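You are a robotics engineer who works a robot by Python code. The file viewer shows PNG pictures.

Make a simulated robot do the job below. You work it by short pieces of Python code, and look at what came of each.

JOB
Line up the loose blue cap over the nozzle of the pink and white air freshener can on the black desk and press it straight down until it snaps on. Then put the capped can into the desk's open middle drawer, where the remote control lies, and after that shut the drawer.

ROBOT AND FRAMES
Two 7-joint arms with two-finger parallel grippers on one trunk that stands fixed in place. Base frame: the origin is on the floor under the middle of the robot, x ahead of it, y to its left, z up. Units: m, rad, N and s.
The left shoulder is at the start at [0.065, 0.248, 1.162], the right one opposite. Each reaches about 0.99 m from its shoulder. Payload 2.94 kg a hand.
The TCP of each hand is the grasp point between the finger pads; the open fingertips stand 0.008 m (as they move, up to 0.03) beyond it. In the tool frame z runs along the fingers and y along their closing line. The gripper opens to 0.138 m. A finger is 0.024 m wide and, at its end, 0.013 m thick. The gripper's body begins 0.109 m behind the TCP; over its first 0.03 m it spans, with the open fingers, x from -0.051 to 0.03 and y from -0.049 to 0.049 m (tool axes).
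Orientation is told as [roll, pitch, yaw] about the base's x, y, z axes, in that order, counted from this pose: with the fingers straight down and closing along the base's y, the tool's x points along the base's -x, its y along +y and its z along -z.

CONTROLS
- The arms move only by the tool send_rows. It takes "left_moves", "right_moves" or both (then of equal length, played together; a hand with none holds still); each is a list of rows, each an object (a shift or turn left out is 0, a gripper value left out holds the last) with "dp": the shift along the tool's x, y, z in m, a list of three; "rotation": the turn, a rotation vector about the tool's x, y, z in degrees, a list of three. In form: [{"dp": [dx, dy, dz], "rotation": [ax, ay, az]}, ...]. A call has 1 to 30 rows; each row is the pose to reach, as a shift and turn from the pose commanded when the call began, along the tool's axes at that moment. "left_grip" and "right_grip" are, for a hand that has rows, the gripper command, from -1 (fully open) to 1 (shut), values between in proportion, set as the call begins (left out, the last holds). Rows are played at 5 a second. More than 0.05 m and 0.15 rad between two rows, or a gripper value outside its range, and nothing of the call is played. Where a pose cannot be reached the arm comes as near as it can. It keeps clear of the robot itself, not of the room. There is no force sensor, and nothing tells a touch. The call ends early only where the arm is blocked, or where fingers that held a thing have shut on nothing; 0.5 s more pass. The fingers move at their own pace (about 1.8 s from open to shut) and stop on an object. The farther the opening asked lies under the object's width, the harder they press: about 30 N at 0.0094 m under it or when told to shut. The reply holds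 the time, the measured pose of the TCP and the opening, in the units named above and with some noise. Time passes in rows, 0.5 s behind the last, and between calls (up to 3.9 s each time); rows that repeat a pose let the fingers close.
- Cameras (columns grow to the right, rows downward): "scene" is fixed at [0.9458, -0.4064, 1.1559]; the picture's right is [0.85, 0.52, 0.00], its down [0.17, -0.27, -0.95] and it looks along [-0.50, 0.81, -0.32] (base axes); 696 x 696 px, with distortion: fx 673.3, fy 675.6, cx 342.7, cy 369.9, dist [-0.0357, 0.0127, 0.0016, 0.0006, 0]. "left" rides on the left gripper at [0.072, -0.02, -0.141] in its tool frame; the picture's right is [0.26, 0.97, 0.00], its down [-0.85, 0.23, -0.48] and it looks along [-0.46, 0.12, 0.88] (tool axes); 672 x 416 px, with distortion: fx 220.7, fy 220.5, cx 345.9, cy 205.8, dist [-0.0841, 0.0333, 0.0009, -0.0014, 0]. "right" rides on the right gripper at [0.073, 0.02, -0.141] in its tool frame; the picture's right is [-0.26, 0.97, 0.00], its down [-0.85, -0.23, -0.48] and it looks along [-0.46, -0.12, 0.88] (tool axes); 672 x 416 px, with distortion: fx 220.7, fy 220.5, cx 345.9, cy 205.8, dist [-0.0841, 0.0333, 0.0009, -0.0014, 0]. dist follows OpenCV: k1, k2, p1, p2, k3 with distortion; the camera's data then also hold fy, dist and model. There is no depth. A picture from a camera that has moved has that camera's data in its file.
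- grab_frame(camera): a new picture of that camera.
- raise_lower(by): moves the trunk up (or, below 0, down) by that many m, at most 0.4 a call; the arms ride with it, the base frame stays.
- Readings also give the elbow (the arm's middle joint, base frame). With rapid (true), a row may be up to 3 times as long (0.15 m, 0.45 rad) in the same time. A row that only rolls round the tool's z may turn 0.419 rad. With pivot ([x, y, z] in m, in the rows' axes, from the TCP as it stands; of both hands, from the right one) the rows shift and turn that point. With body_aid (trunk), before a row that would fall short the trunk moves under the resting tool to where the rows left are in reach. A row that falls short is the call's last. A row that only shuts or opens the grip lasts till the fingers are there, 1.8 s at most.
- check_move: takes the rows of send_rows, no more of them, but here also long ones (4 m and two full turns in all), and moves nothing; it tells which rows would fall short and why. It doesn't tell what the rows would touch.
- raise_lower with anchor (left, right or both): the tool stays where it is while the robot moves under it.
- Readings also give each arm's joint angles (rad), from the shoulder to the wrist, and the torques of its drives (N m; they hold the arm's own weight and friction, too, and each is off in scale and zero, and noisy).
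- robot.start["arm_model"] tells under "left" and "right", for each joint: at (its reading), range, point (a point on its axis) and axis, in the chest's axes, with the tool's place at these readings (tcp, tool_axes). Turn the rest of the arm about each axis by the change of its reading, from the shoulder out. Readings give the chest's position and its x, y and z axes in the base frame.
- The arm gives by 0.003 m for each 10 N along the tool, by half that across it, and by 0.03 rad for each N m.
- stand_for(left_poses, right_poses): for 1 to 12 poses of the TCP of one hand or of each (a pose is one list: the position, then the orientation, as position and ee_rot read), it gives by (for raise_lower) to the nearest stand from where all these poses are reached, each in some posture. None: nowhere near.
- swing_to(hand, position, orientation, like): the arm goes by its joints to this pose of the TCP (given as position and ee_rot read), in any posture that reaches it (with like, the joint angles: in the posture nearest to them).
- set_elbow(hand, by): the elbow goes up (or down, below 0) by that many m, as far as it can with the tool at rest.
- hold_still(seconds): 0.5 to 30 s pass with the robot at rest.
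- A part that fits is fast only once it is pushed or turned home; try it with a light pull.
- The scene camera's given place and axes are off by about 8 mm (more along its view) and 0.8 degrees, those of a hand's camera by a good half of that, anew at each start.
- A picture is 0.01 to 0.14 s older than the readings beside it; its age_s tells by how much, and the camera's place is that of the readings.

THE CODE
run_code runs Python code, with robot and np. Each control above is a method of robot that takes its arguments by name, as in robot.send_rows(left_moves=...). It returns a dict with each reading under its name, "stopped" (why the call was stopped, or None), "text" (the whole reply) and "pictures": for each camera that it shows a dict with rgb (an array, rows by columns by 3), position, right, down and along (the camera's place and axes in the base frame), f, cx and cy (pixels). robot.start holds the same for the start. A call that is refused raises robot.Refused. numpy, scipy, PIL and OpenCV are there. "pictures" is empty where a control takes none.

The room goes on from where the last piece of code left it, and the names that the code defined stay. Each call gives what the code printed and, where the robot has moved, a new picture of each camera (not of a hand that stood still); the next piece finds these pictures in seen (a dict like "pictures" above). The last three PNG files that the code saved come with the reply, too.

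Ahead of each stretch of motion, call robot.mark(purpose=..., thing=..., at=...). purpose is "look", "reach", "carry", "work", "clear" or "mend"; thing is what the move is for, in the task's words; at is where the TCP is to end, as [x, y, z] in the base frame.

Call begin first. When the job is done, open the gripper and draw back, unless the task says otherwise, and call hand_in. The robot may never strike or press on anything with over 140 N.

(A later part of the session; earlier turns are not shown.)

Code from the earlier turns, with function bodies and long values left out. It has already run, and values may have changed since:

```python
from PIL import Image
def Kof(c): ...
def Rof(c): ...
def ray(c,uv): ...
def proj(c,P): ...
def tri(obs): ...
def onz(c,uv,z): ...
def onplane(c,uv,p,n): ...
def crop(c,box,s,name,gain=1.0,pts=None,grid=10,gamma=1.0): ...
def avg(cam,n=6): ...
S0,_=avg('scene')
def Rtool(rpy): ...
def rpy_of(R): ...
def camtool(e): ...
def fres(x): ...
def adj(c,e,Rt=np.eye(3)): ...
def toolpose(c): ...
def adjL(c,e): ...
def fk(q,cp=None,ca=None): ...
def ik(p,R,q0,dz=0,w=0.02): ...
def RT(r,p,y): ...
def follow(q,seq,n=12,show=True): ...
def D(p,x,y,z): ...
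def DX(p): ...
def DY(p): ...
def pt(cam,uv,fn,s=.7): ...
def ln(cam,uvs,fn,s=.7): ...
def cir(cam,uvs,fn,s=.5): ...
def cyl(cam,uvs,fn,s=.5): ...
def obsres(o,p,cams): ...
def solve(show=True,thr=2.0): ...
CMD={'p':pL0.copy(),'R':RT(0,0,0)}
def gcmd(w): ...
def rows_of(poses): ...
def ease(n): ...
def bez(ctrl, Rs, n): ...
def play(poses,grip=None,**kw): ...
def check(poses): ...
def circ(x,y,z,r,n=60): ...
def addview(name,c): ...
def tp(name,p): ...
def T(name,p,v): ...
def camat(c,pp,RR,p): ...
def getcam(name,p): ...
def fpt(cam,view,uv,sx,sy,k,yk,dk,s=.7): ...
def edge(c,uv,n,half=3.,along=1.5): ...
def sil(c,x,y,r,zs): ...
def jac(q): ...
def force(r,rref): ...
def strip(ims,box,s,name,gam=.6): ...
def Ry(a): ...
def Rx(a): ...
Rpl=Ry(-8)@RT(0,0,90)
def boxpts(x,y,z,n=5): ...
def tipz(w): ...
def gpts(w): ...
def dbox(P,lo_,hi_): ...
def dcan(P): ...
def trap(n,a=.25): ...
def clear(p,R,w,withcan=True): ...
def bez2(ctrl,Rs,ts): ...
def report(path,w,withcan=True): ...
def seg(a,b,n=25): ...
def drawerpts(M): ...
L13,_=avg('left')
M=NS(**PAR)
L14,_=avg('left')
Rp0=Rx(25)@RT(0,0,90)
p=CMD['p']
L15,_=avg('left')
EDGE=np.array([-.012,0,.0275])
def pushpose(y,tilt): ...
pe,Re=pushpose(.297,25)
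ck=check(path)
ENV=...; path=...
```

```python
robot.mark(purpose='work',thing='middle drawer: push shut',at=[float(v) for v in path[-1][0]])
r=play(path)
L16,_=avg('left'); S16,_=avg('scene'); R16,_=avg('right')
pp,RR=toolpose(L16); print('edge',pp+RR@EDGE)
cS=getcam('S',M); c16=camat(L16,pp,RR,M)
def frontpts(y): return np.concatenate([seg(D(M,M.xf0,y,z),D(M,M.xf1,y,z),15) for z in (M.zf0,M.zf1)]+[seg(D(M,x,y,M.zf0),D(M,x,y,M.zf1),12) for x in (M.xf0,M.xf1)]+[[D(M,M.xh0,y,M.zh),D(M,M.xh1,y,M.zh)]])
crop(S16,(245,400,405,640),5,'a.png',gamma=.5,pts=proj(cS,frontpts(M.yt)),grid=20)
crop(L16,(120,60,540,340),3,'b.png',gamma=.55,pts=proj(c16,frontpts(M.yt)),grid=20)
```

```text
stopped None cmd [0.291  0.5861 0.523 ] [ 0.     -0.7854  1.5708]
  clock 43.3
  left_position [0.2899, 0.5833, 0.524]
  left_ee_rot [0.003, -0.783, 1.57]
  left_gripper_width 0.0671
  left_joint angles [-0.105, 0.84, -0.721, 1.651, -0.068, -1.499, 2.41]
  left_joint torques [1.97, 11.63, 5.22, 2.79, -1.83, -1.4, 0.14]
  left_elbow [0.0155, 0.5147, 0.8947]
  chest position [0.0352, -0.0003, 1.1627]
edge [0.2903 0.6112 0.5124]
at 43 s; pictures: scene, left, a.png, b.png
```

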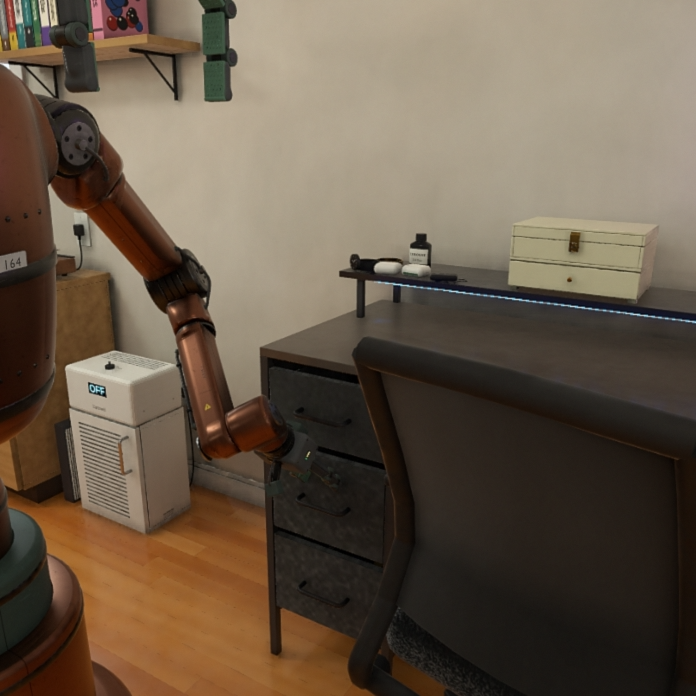

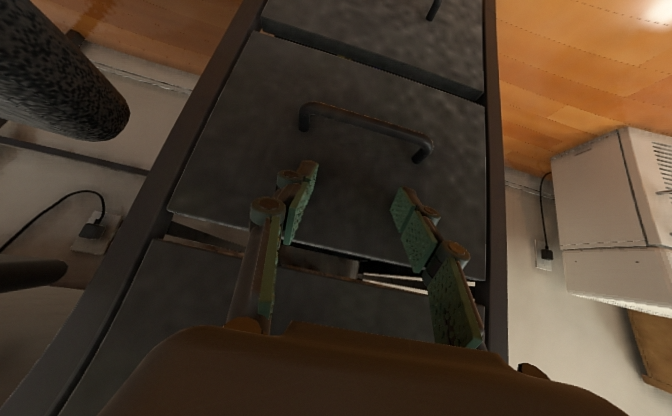

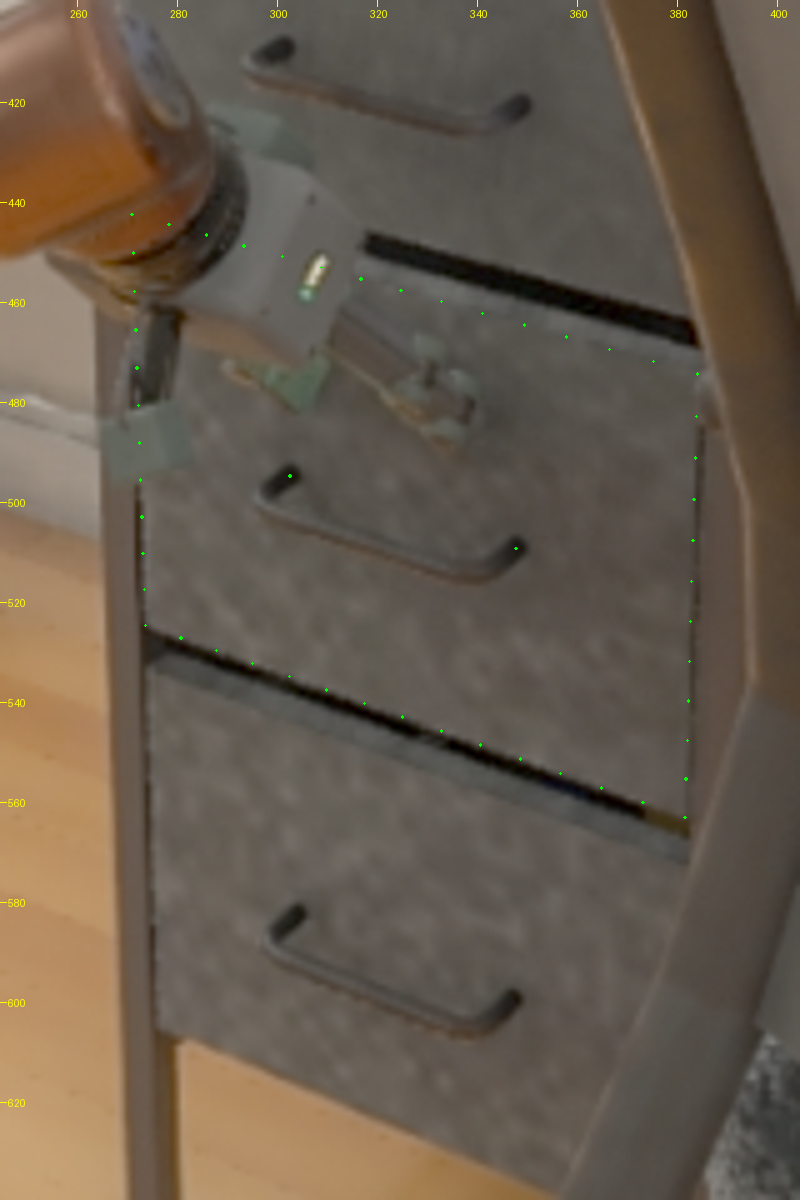

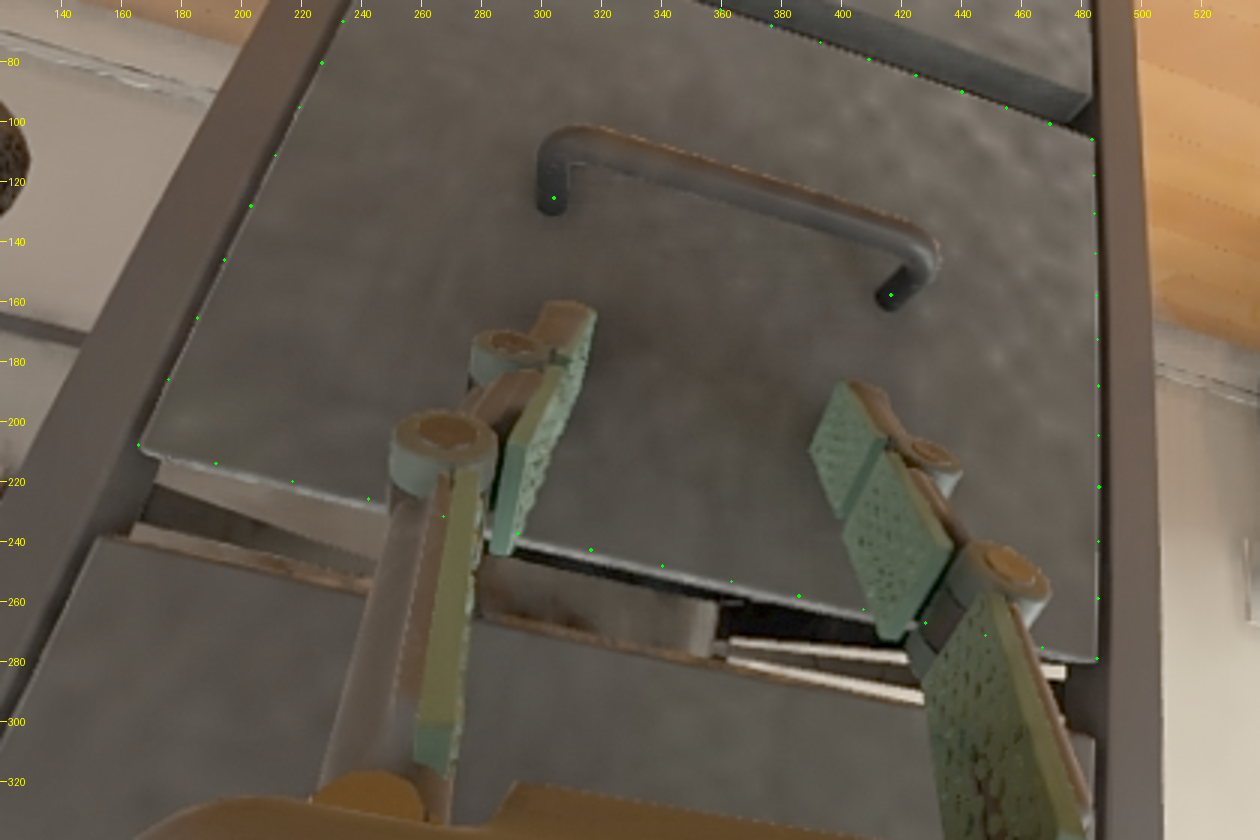

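```python
def side(x,zs,y=M.yt): return np.array([[x,y,z] for z in zs])
zs=np.arange(.22,.68,.01)
crop(L16,(80,0,290,370),4,'a.png',gain=1.5,gamma=.55,pts=proj(c16,side(M.xf1,zs)),grid=20)
crop(L16,(440,0,530,350),4,'b.png',gain=1.5,gamma=.55,pts=proj(c16,side(M.xf0,zs)),grid=20)
for nm,a,b in [('top',(152.5,238.5),(484,306)),('middle top',(166,209),(485,279.5)),('middle bottom',(252,31),(484,106)),('bottom',(261,16),(483,91))]:
    A=onplane(c16,a,[0,M.yt,0],[0,1,0]);B=onplane(c16,b,[0,M.yt,0],[0,1,0]); w=A[0]-B[0]; cy=c16['position'][1]
    print(nm,A,B,round(w,4),'y',round(cy+(M.yt-cy)*(M.xf1-M.xf0)/w,4))
```

```text
top [0.4252 0.6118 0.5778] [0.1572 0.6118 0.5774] 0.268 y 0.6126
middle top [0.4251 0.6118 0.5553] [0.1567 0.6118 0.5549] 0.2684 y 0.6124
middle bottom [0.4258 0.6118 0.3596] [0.1558 0.6118 0.3568] 0.2699 y 0.6114
bottom [0.4245 0.6118 0.3348] [0.1565 0.6118 0.3334] 0.268 y 0.6126
at 43 s; pictures: a.png, b.png
```

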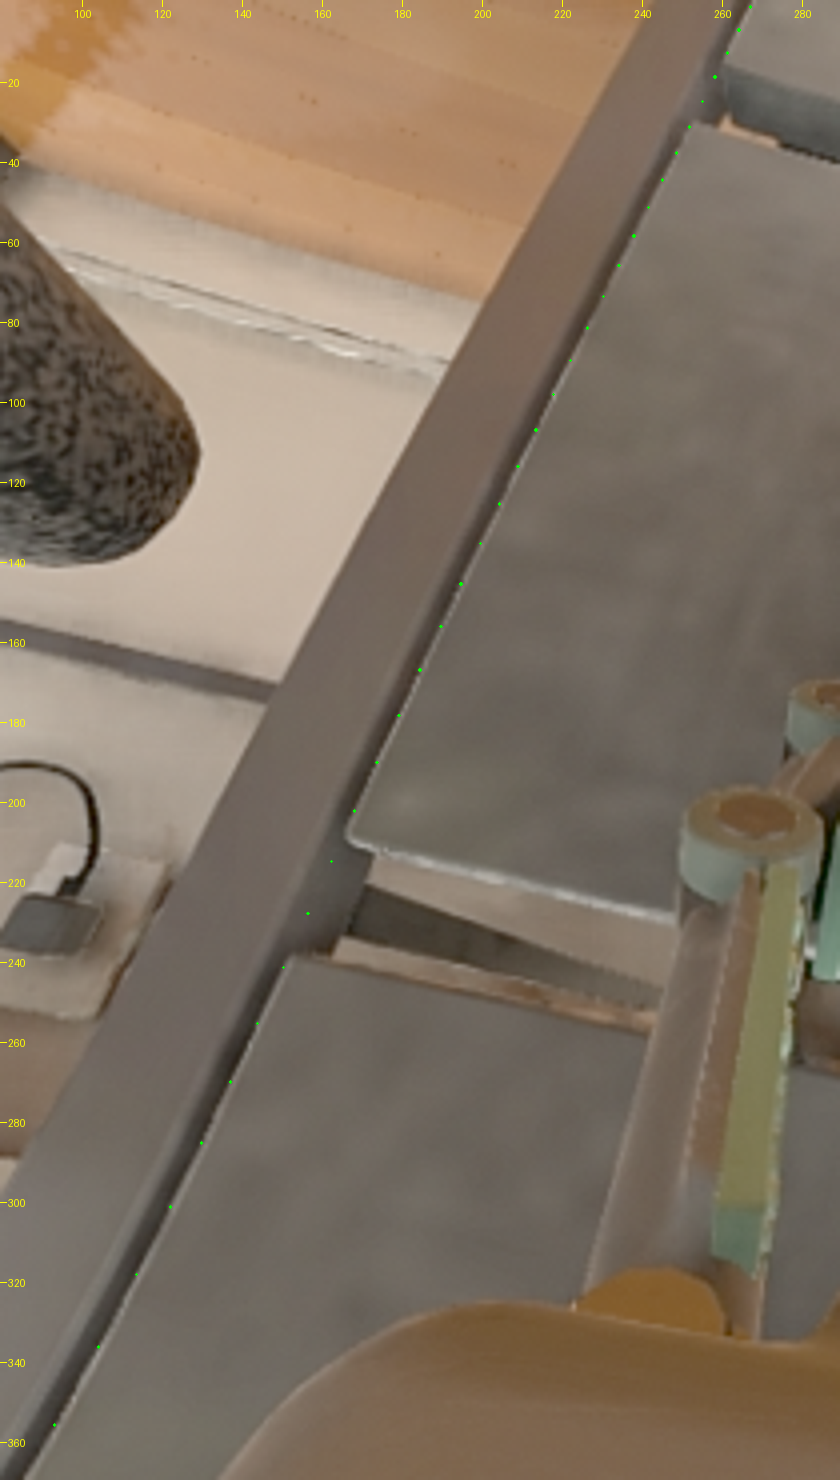

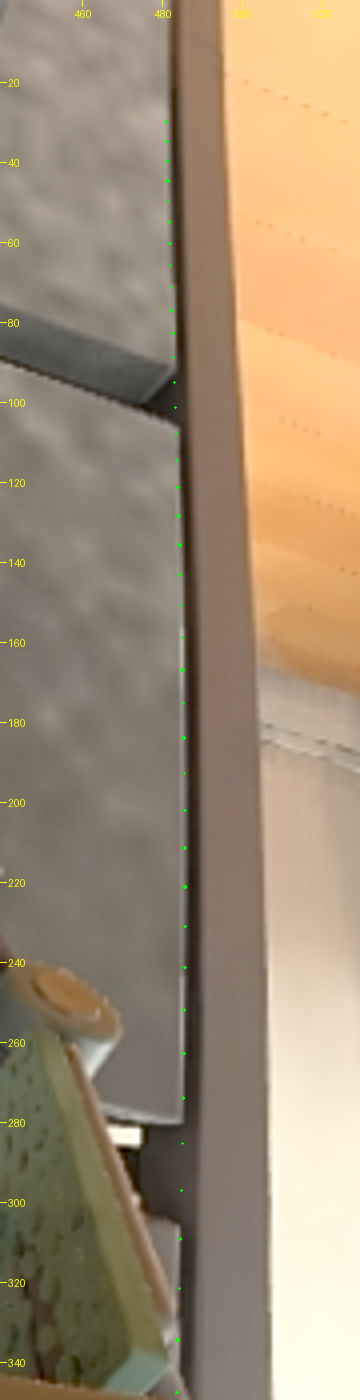

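```python
path=bez2([[.291,.53,.535],[.295,.45,.59]],[Rx(32)@RT(0,0,90)],trap(7,.4))
report(path,.138,False); check(path)
robot.mark(purpose='clear',thing='middle drawer',at=[.295,.45,.59])
r=play(path,-1.0)
Sf,_=avg('scene')
crop(Sf,(245,330,405,660),4,'a.png',gamma=.5,pts=proj(cS,frontpts(M.yt)),grid=20)
d=np.abs(Sf['rgb']/Sf['rgb'][150:210,520:680].mean()-S0['rgb']/S0['rgb'][150:210,520:680].mean()).max(2)
Image.fromarray(np.clip(d*600,0,255).astype(np.uint8)).save('b.png')
```

```text
[0.291 0.58  0.524] 0.006 0.013 [-0.11  0.84 -0.72  1.66 -0.06 -1.5   2.41] 0.0 wr [0.29 0.4  0.71] [(0.041, 'body', 'hand'), (0.044, 'fing', 'desk')]
[0.291 0.562 0.53 ] 0.018 0.034 [-0.11  0.84 -0.71  1.72 -0.05 -1.53  2.4 ] 0.0 wr [0.29 0.39 0.72] [(0.054, 'body', 'hand'), (0.055, 'fing', 'desk')]
[0.292 0.537 0.539] 0.027 0.045 [-0.12  0.83 -0.7   1.79 -0.02 -1.57  2.39] 0.0 wr [0.29 0.37 0.74] [(0.068, 'fing', 'desk'), (0.075, 'body', 'hand')]
[0.292 0.51  0.553] 0.03 0.045 [-0.13  0.82 -0.69  1.88 -0.   -1.62  2.38] 0.0 wr [0.29 0.35 0.76] [(0.089, 'fing', 'desk'), (0.093, 'fing', 'hand')]
[0.294 0.482 0.569] 0.033 0.045 [-0.13  0.81 -0.68  1.97  0.02 -1.68  2.38] 0.0 wr [0.29 0.34 0.78] [(0.096, 'fing', 'arm'), (0.106, 'fing', 'hand')]
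[0.295 0.459 0.584] 0.027 0.034 [-0.13  0.8  -0.68  2.03  0.04 -1.74  2.37] 0.0 wr [0.29 0.32 0.8 ] [(0.095, 'fing', 'arm'), (0.118, 'fing', 'hand')]
[0.295 0.45  0.59 ] 0.011 0.013 [-0.13  0.79 -0.68  2.06  0.05 -1.76  2.37] 0.0 wr [0.3  0.31 0.81] [(0.095, 'fing', 'arm'), (0.123, 'fing', 'hand')]
every row is in reach
stopped None cmd [0.295 0.45  0.59 ] [ 0.     -0.5585  1.5708]
  clock 45.2
  left_position [0.2924, 0.4488, 0.5898]
  left_ee_rot [0.001, -0.558, 1.571]
  left_gripper_width 0.1376
  left_joint angles [-0.133, 0.794, -0.681, 2.066, 0.044, -1.759, 2.377]
  left_joint torques [1.98, 6.9, 4.11, 6.7, -1.53, -0.78, 0.03]
  left_elbow [0.0038, 0.5023, 0.8881]
  chest position [0.0348, 0.0005, 1.1621]
at 45 s; pictures: scene, left, a.png, b.png
```

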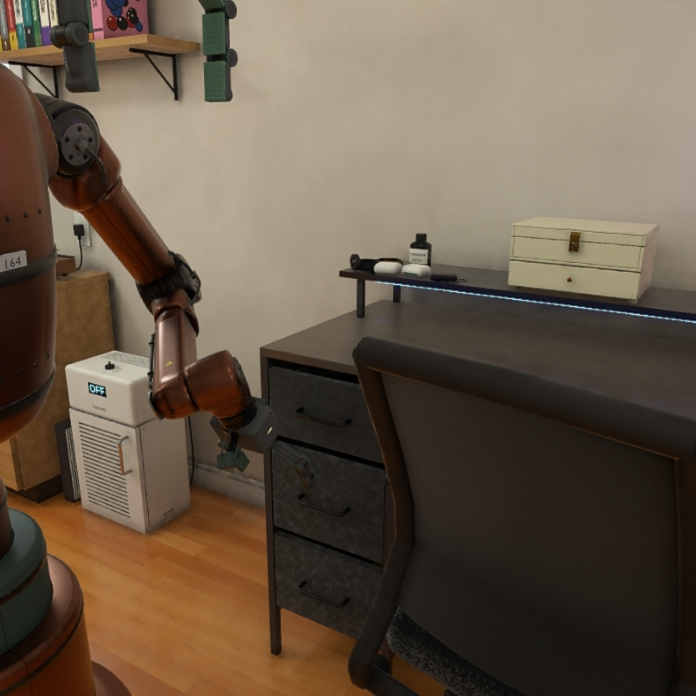

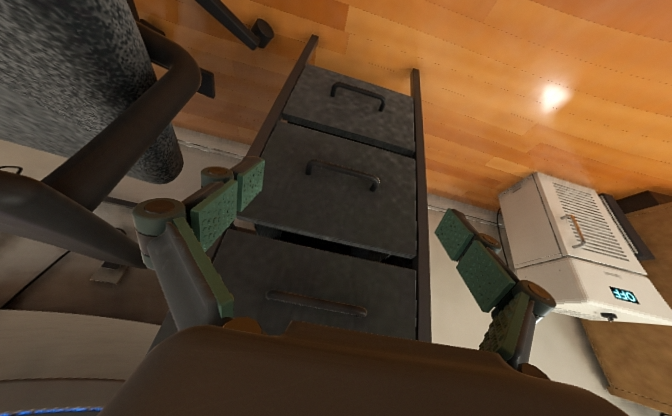

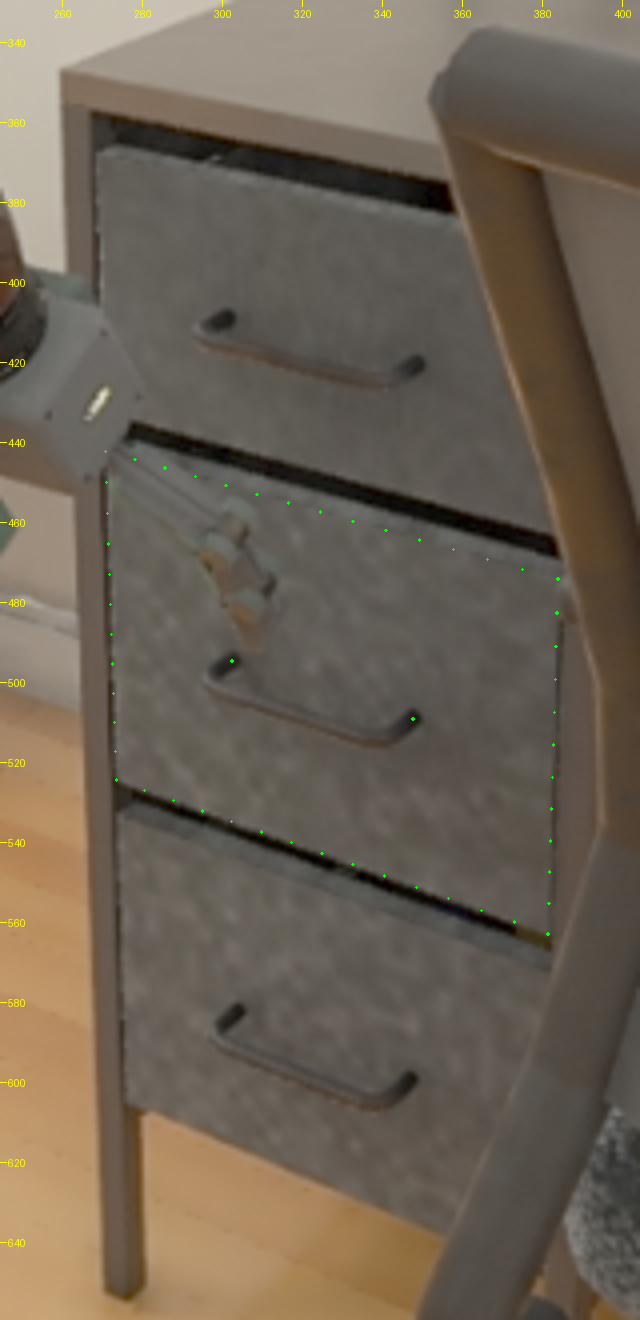

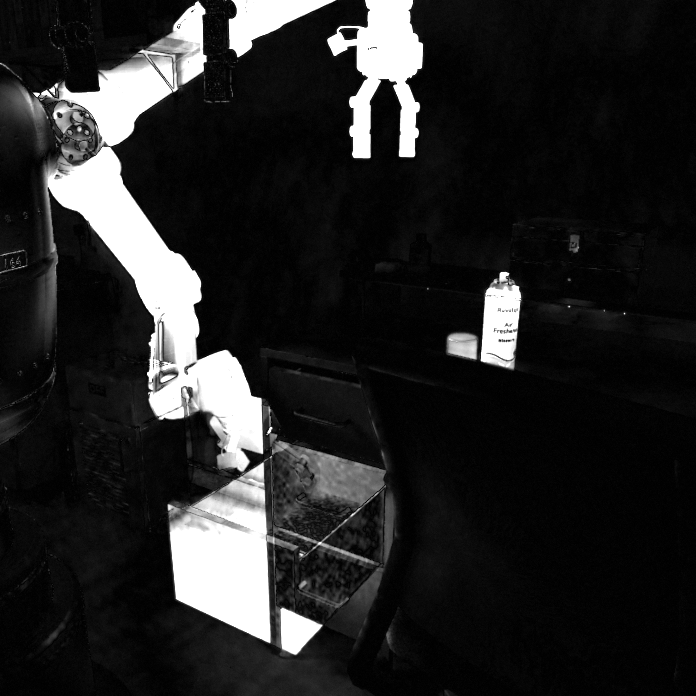

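Request:
hand_in()

```text
Handed in.
```

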